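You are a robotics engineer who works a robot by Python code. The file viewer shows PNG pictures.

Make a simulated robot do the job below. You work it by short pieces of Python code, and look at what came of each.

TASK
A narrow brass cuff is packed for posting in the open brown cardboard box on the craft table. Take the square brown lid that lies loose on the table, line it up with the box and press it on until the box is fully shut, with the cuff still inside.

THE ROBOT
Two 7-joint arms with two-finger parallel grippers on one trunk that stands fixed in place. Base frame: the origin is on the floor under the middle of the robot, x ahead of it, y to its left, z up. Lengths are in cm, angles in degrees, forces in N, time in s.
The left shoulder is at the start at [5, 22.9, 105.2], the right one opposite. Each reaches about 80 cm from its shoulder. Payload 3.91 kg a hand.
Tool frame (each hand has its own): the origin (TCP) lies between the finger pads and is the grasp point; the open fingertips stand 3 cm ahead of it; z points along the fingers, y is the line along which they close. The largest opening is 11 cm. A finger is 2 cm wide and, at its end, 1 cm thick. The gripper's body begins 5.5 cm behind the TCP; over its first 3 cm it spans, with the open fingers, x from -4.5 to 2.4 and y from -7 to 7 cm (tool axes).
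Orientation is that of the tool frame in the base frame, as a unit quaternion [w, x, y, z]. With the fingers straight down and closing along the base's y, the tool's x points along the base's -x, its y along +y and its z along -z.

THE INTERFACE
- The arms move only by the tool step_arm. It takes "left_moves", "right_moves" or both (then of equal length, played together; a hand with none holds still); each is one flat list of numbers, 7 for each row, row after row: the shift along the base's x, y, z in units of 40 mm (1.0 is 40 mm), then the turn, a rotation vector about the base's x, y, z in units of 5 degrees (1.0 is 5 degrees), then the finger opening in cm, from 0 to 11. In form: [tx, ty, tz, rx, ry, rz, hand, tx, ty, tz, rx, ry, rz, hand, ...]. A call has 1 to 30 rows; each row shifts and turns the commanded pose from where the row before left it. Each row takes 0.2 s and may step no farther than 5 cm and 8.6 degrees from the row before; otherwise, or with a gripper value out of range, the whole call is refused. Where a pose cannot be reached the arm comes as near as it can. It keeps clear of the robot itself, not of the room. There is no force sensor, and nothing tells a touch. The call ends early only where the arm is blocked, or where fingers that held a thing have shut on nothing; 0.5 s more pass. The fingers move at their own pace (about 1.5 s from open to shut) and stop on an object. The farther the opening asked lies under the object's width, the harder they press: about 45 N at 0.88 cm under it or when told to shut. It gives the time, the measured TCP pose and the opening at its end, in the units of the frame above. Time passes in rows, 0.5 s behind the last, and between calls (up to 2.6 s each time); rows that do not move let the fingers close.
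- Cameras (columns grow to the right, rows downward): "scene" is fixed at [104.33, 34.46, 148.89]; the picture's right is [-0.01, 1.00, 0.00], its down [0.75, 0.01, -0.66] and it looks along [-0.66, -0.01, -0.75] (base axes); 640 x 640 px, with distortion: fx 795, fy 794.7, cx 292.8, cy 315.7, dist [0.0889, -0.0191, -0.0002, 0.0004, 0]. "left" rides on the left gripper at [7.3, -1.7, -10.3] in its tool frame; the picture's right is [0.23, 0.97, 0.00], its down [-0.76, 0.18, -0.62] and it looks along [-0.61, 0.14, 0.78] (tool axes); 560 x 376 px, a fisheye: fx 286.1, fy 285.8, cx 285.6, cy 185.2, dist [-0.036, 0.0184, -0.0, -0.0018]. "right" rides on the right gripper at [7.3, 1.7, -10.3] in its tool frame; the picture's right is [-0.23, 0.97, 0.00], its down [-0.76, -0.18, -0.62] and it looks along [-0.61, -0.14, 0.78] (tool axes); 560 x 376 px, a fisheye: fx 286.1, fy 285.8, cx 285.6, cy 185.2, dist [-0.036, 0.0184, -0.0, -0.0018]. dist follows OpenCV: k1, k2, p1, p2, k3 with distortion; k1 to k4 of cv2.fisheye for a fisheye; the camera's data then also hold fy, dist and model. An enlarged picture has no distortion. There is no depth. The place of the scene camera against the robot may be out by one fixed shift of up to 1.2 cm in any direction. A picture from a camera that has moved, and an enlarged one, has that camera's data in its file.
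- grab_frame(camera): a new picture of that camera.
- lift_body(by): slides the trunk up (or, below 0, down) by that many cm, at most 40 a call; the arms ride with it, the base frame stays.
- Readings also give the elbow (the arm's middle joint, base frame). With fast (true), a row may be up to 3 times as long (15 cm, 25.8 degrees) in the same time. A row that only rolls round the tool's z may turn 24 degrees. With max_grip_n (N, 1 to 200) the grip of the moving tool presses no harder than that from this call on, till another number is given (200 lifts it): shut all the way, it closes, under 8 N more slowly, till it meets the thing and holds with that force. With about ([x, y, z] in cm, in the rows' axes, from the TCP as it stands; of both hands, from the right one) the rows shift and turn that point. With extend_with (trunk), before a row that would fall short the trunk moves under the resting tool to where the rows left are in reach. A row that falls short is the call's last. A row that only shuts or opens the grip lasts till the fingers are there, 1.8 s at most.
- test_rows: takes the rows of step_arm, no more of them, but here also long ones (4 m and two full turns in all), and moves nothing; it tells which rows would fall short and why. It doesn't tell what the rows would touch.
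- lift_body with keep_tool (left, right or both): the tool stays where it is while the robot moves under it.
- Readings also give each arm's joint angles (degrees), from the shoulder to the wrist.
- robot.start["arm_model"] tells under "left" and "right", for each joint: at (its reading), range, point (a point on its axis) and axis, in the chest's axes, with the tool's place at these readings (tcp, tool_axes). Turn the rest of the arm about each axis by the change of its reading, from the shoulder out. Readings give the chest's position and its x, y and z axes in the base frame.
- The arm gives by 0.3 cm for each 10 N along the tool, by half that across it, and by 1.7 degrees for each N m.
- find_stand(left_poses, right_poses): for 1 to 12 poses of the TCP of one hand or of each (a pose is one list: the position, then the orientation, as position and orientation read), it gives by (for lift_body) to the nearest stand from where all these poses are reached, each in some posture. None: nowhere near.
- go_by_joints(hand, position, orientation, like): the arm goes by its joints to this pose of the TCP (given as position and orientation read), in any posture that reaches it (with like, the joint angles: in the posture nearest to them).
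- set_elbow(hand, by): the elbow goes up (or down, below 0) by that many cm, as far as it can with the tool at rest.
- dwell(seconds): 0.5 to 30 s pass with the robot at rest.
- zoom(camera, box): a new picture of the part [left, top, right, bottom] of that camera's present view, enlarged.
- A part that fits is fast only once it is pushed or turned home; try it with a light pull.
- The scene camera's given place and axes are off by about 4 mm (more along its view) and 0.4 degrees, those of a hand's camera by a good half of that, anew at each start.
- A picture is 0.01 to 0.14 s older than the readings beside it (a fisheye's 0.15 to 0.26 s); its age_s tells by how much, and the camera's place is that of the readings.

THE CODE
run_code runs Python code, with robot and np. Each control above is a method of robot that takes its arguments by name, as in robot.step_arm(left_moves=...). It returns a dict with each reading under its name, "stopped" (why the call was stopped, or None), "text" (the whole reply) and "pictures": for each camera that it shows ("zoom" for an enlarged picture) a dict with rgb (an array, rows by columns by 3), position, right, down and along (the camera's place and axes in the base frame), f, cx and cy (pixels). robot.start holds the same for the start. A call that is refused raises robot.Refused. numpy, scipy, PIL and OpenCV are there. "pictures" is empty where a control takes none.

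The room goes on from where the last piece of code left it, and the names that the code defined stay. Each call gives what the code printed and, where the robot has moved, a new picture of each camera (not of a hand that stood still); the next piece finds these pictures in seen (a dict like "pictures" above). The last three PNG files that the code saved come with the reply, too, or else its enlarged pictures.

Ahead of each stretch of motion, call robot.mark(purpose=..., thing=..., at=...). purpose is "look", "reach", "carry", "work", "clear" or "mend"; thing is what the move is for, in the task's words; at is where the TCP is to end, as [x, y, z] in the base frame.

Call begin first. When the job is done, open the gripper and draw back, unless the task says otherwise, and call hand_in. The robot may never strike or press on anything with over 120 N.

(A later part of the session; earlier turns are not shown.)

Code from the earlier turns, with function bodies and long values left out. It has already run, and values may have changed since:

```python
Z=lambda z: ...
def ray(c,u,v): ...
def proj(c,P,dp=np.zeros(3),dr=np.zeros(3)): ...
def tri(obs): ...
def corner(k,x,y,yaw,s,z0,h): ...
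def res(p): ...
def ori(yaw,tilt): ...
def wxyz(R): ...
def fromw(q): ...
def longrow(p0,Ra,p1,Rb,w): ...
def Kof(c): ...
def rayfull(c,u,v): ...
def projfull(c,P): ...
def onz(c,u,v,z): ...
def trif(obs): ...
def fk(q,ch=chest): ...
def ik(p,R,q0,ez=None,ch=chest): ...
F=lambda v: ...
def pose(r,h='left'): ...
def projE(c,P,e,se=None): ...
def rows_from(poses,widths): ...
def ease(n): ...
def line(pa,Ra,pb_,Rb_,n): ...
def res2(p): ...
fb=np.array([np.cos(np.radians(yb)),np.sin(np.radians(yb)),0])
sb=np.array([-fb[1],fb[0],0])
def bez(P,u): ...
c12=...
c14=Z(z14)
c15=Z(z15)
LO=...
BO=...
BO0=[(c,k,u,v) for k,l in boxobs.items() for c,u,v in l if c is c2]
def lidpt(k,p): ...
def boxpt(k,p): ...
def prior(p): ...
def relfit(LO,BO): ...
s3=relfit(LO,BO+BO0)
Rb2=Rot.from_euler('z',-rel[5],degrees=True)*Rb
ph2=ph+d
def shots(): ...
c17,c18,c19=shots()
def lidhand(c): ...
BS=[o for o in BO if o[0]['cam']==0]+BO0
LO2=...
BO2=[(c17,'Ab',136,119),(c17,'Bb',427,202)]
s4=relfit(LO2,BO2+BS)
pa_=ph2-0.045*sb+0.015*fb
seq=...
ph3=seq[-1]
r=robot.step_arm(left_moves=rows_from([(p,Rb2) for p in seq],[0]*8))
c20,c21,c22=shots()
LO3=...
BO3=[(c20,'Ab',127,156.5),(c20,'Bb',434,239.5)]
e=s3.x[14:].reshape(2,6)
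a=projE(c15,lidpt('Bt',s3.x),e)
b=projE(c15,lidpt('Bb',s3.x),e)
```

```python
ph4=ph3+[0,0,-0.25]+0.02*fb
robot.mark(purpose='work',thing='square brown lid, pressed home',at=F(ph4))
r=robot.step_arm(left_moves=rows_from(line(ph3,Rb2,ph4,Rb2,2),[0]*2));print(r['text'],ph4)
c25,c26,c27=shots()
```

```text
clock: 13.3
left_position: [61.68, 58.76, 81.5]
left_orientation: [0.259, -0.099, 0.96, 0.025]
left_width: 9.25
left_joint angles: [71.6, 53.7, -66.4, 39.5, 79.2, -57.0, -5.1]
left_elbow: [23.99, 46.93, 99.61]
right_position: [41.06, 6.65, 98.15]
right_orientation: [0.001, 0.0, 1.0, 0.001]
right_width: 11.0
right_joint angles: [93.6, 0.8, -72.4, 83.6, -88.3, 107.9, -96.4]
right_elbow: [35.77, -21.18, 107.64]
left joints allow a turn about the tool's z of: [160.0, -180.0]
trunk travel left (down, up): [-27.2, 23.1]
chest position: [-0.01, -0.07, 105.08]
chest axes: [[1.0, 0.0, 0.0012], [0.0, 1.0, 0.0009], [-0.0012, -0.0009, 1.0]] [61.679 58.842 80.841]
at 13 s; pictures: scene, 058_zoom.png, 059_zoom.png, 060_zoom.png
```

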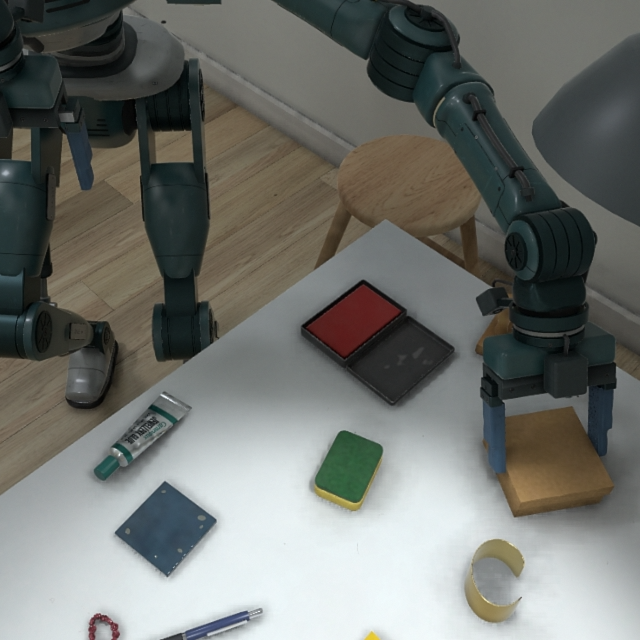

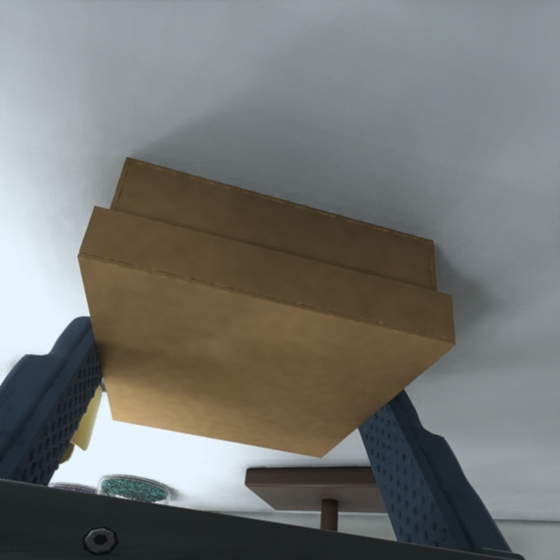

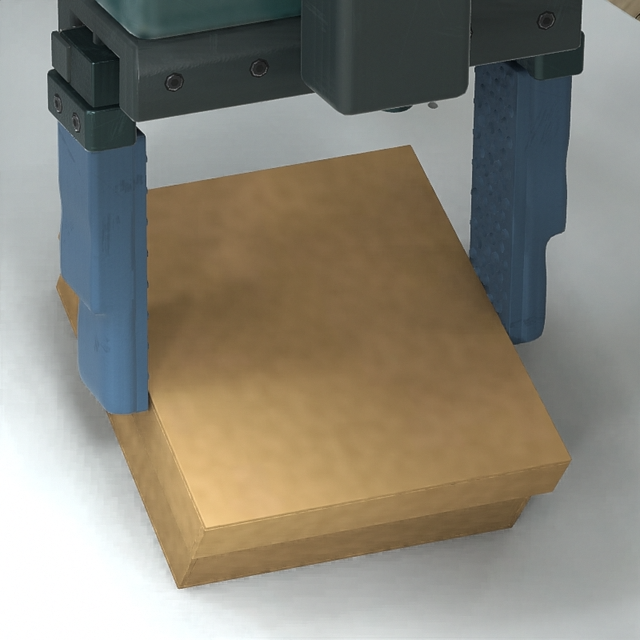

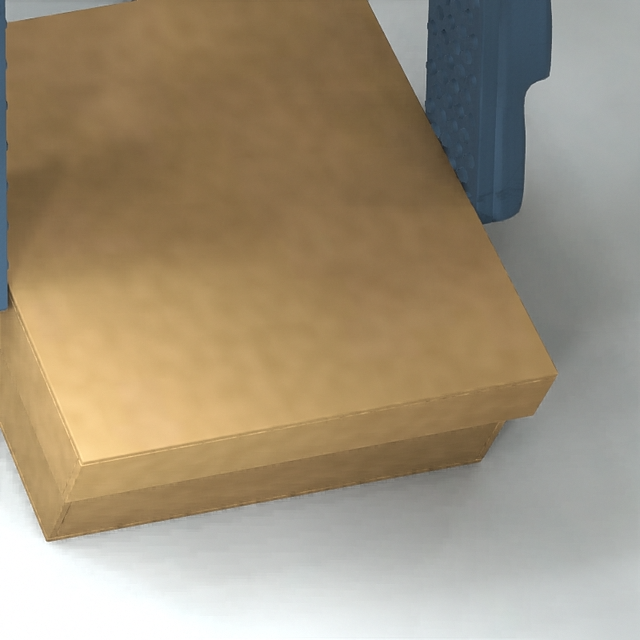

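```python
ph5=np.array([ph4[0]-0.03,ph4[1]-0.05,82.1])
robot.mark(purpose='work',thing='square brown lid, light pull to check the fit',at=F(ph5))
r=robot.step_arm(left_moves=rows_from(line(ph4,Rb2,ph5,Rb2,5),[0]*5));print(r['text'],ph5)
c28,c29,c30=shots()
```

```text
clock: 14.6
left_position: [61.66, 58.81, 81.9]
left_orientation: [0.26, -0.099, 0.96, 0.027]
left_width: 9.25
left_joint angles: [72.2, 54.1, -66.2, 40.4, 78.8, -57.9, -4.6]
left_elbow: [23.85, 46.76, 99.63]
right_position: [41.15, 6.73, 98.07]
right_orientation: [0.0, 0.0, 1.0, 0.0]
right_width: 11.0
right_joint angles: [93.6, 0.8, -72.4, 83.6, -88.3, 108.0, -96.4]
right_elbow: [35.77, -21.18, 107.64]
left joints allow a turn about the tool's z of: [160.0, -170.0]
trunk travel left (down, up): [-27.2, 23.1]
chest position: [-0.04, 0.03, 105.26]
chest axes: [[1.0, 0.0, 0.0], [0.0, 1.0, 0.0], [0.0, 0.0, 1.0]] [61.649 58.792 82.1  ]
at 15 s; pictures: scene, left, 063_zoom.png, 064_zoom.png, 065_zoom.png
```

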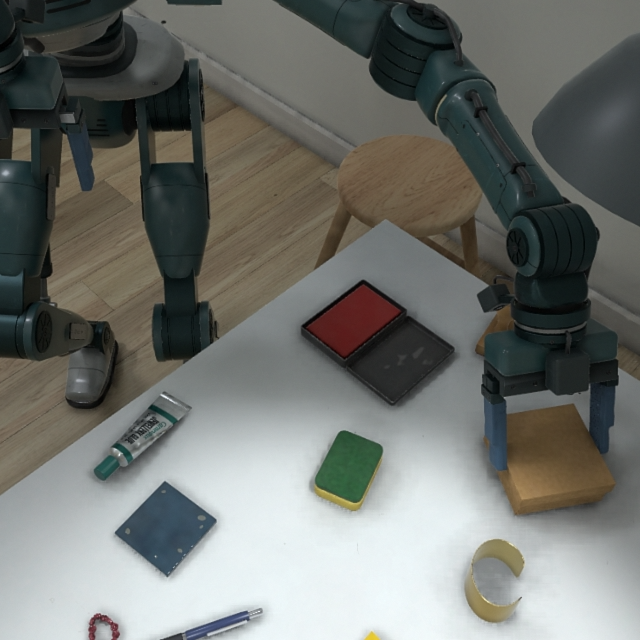

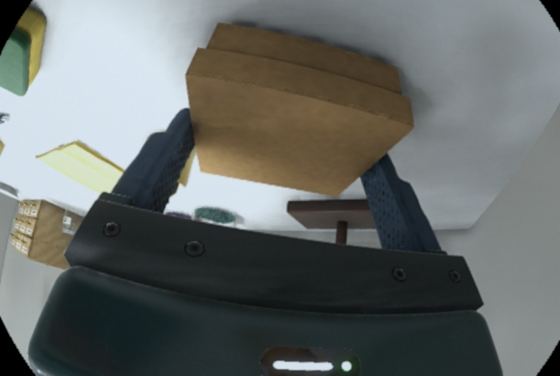

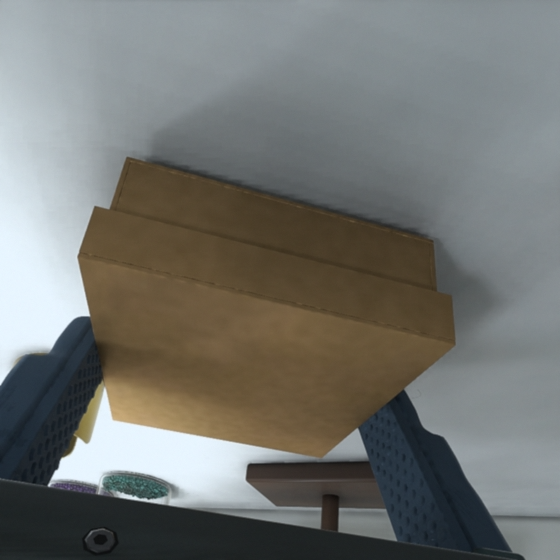

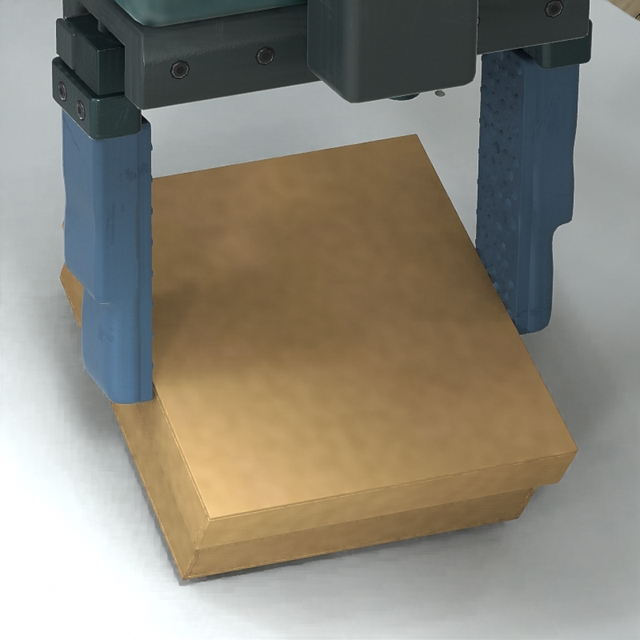

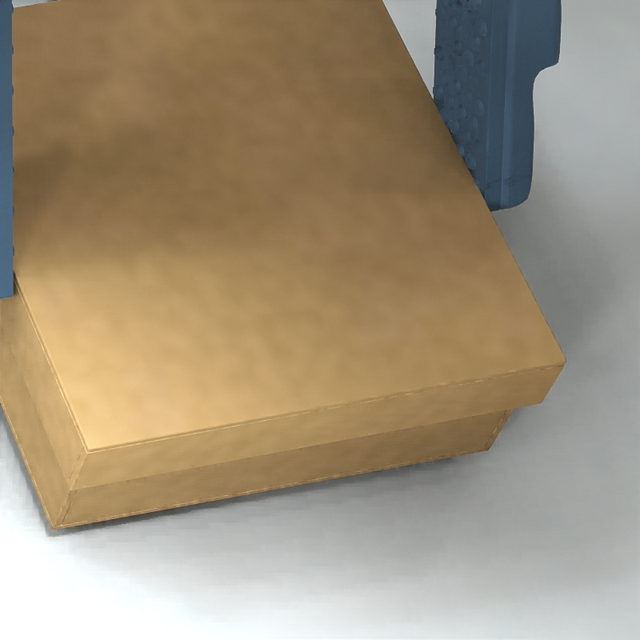

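```python
ph6=ph5+[0,0,-0.62]
robot.mark(purpose='carry',thing='shut box, back on the table',at=F(ph6))
r=robot.step_arm(left_moves=rows_from(line(ph5,Rb2,ph6,Rb2,3),[0]*3));print(r['left_position'],r['stopped'])
if r['left_position'][2]<81.6:
    pe=ph6+[0,0,7]-5*fb-3*sb
    robot.mark(purpose='clear',thing='shut box',at=F(pe))
    poses=[(bez([ph6,ph6+[0,0,4],ph6+[0,0,6.5]-1*fb,pe],u),Rb2) for u in ease(7)]
    r=robot.step_arm(left_moves=F([0,0,0,0,0,0,11])+rows_from(poses,[11]*7));print(r['text'])
    c31,c32,c33=shots()
```

```text
[61.57, 58.68, 81.51] None
clock: 17.9
left_position: [57.32, 55.03, 88.58]
left_orientation: [0.26, -0.099, 0.96, 0.027]
left_width: 11.01
left_joint angles: [75.0, 68.2, -68.4, 69.5, 75.7, -65.5, 12.8]
left_elbow: [17.67, 50.8, 102.47]
right_position: [41.14, 6.73, 98.05]
right_orientation: [0.0, 0.0, 1.0, 0.0]
right_width: 11.0
right_joint angles: [93.5, 0.9, -72.4, 83.7, -88.3, 107.9, -96.4]
right_elbow: [35.82, -21.6, 107.75]
left joints allow a turn about the tool's z of: [180.0, -160.0]
trunk travel left (down, up): [-27.2, 23.1]
chest position: [0.01, -0.03, 105.3]
chest axes: [[1.0, 0.0, 0.0001], [0.0, 1.0, 0.0], [-0.0001, 0.0, 1.0]]
at 18 s; pictures: scene, left, 069_zoom.png, 070_zoom.png, 071_zoom.png
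```

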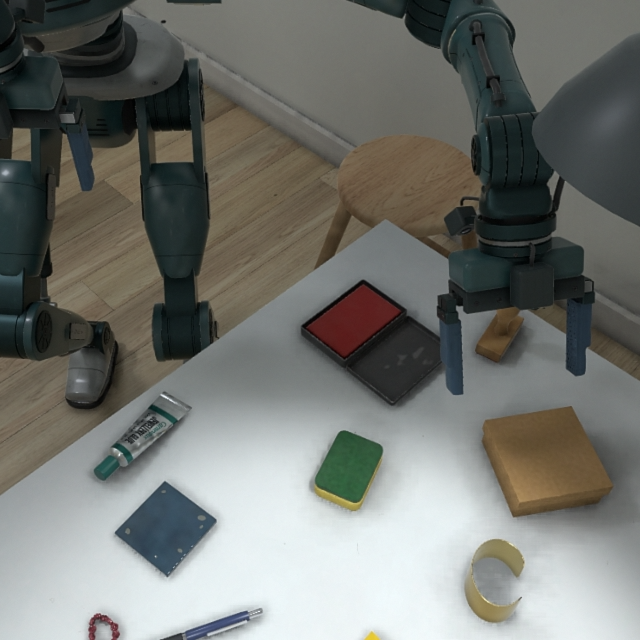

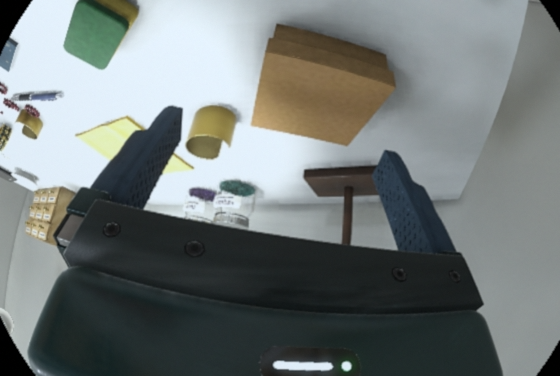

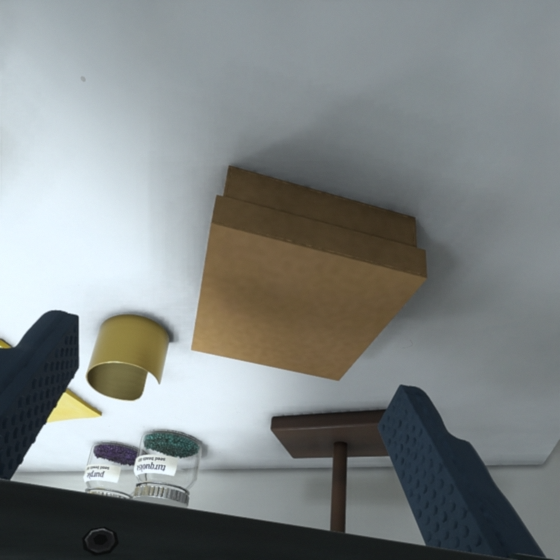

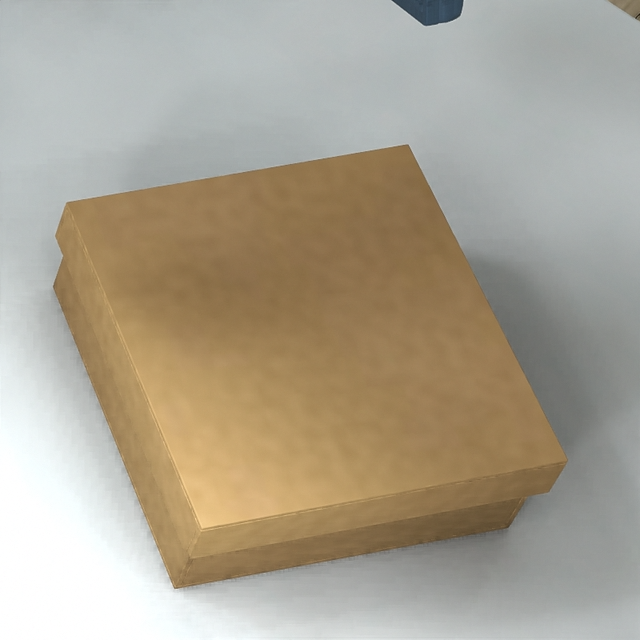

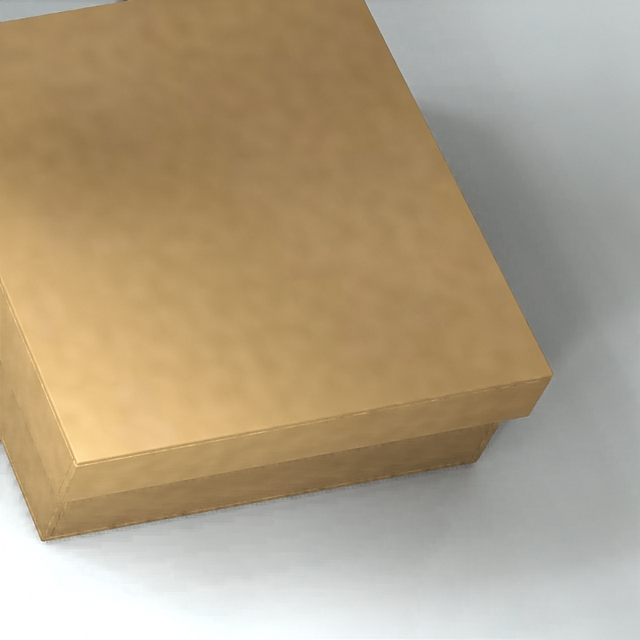

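Request:
hand_in()

```text
Handed in.
```

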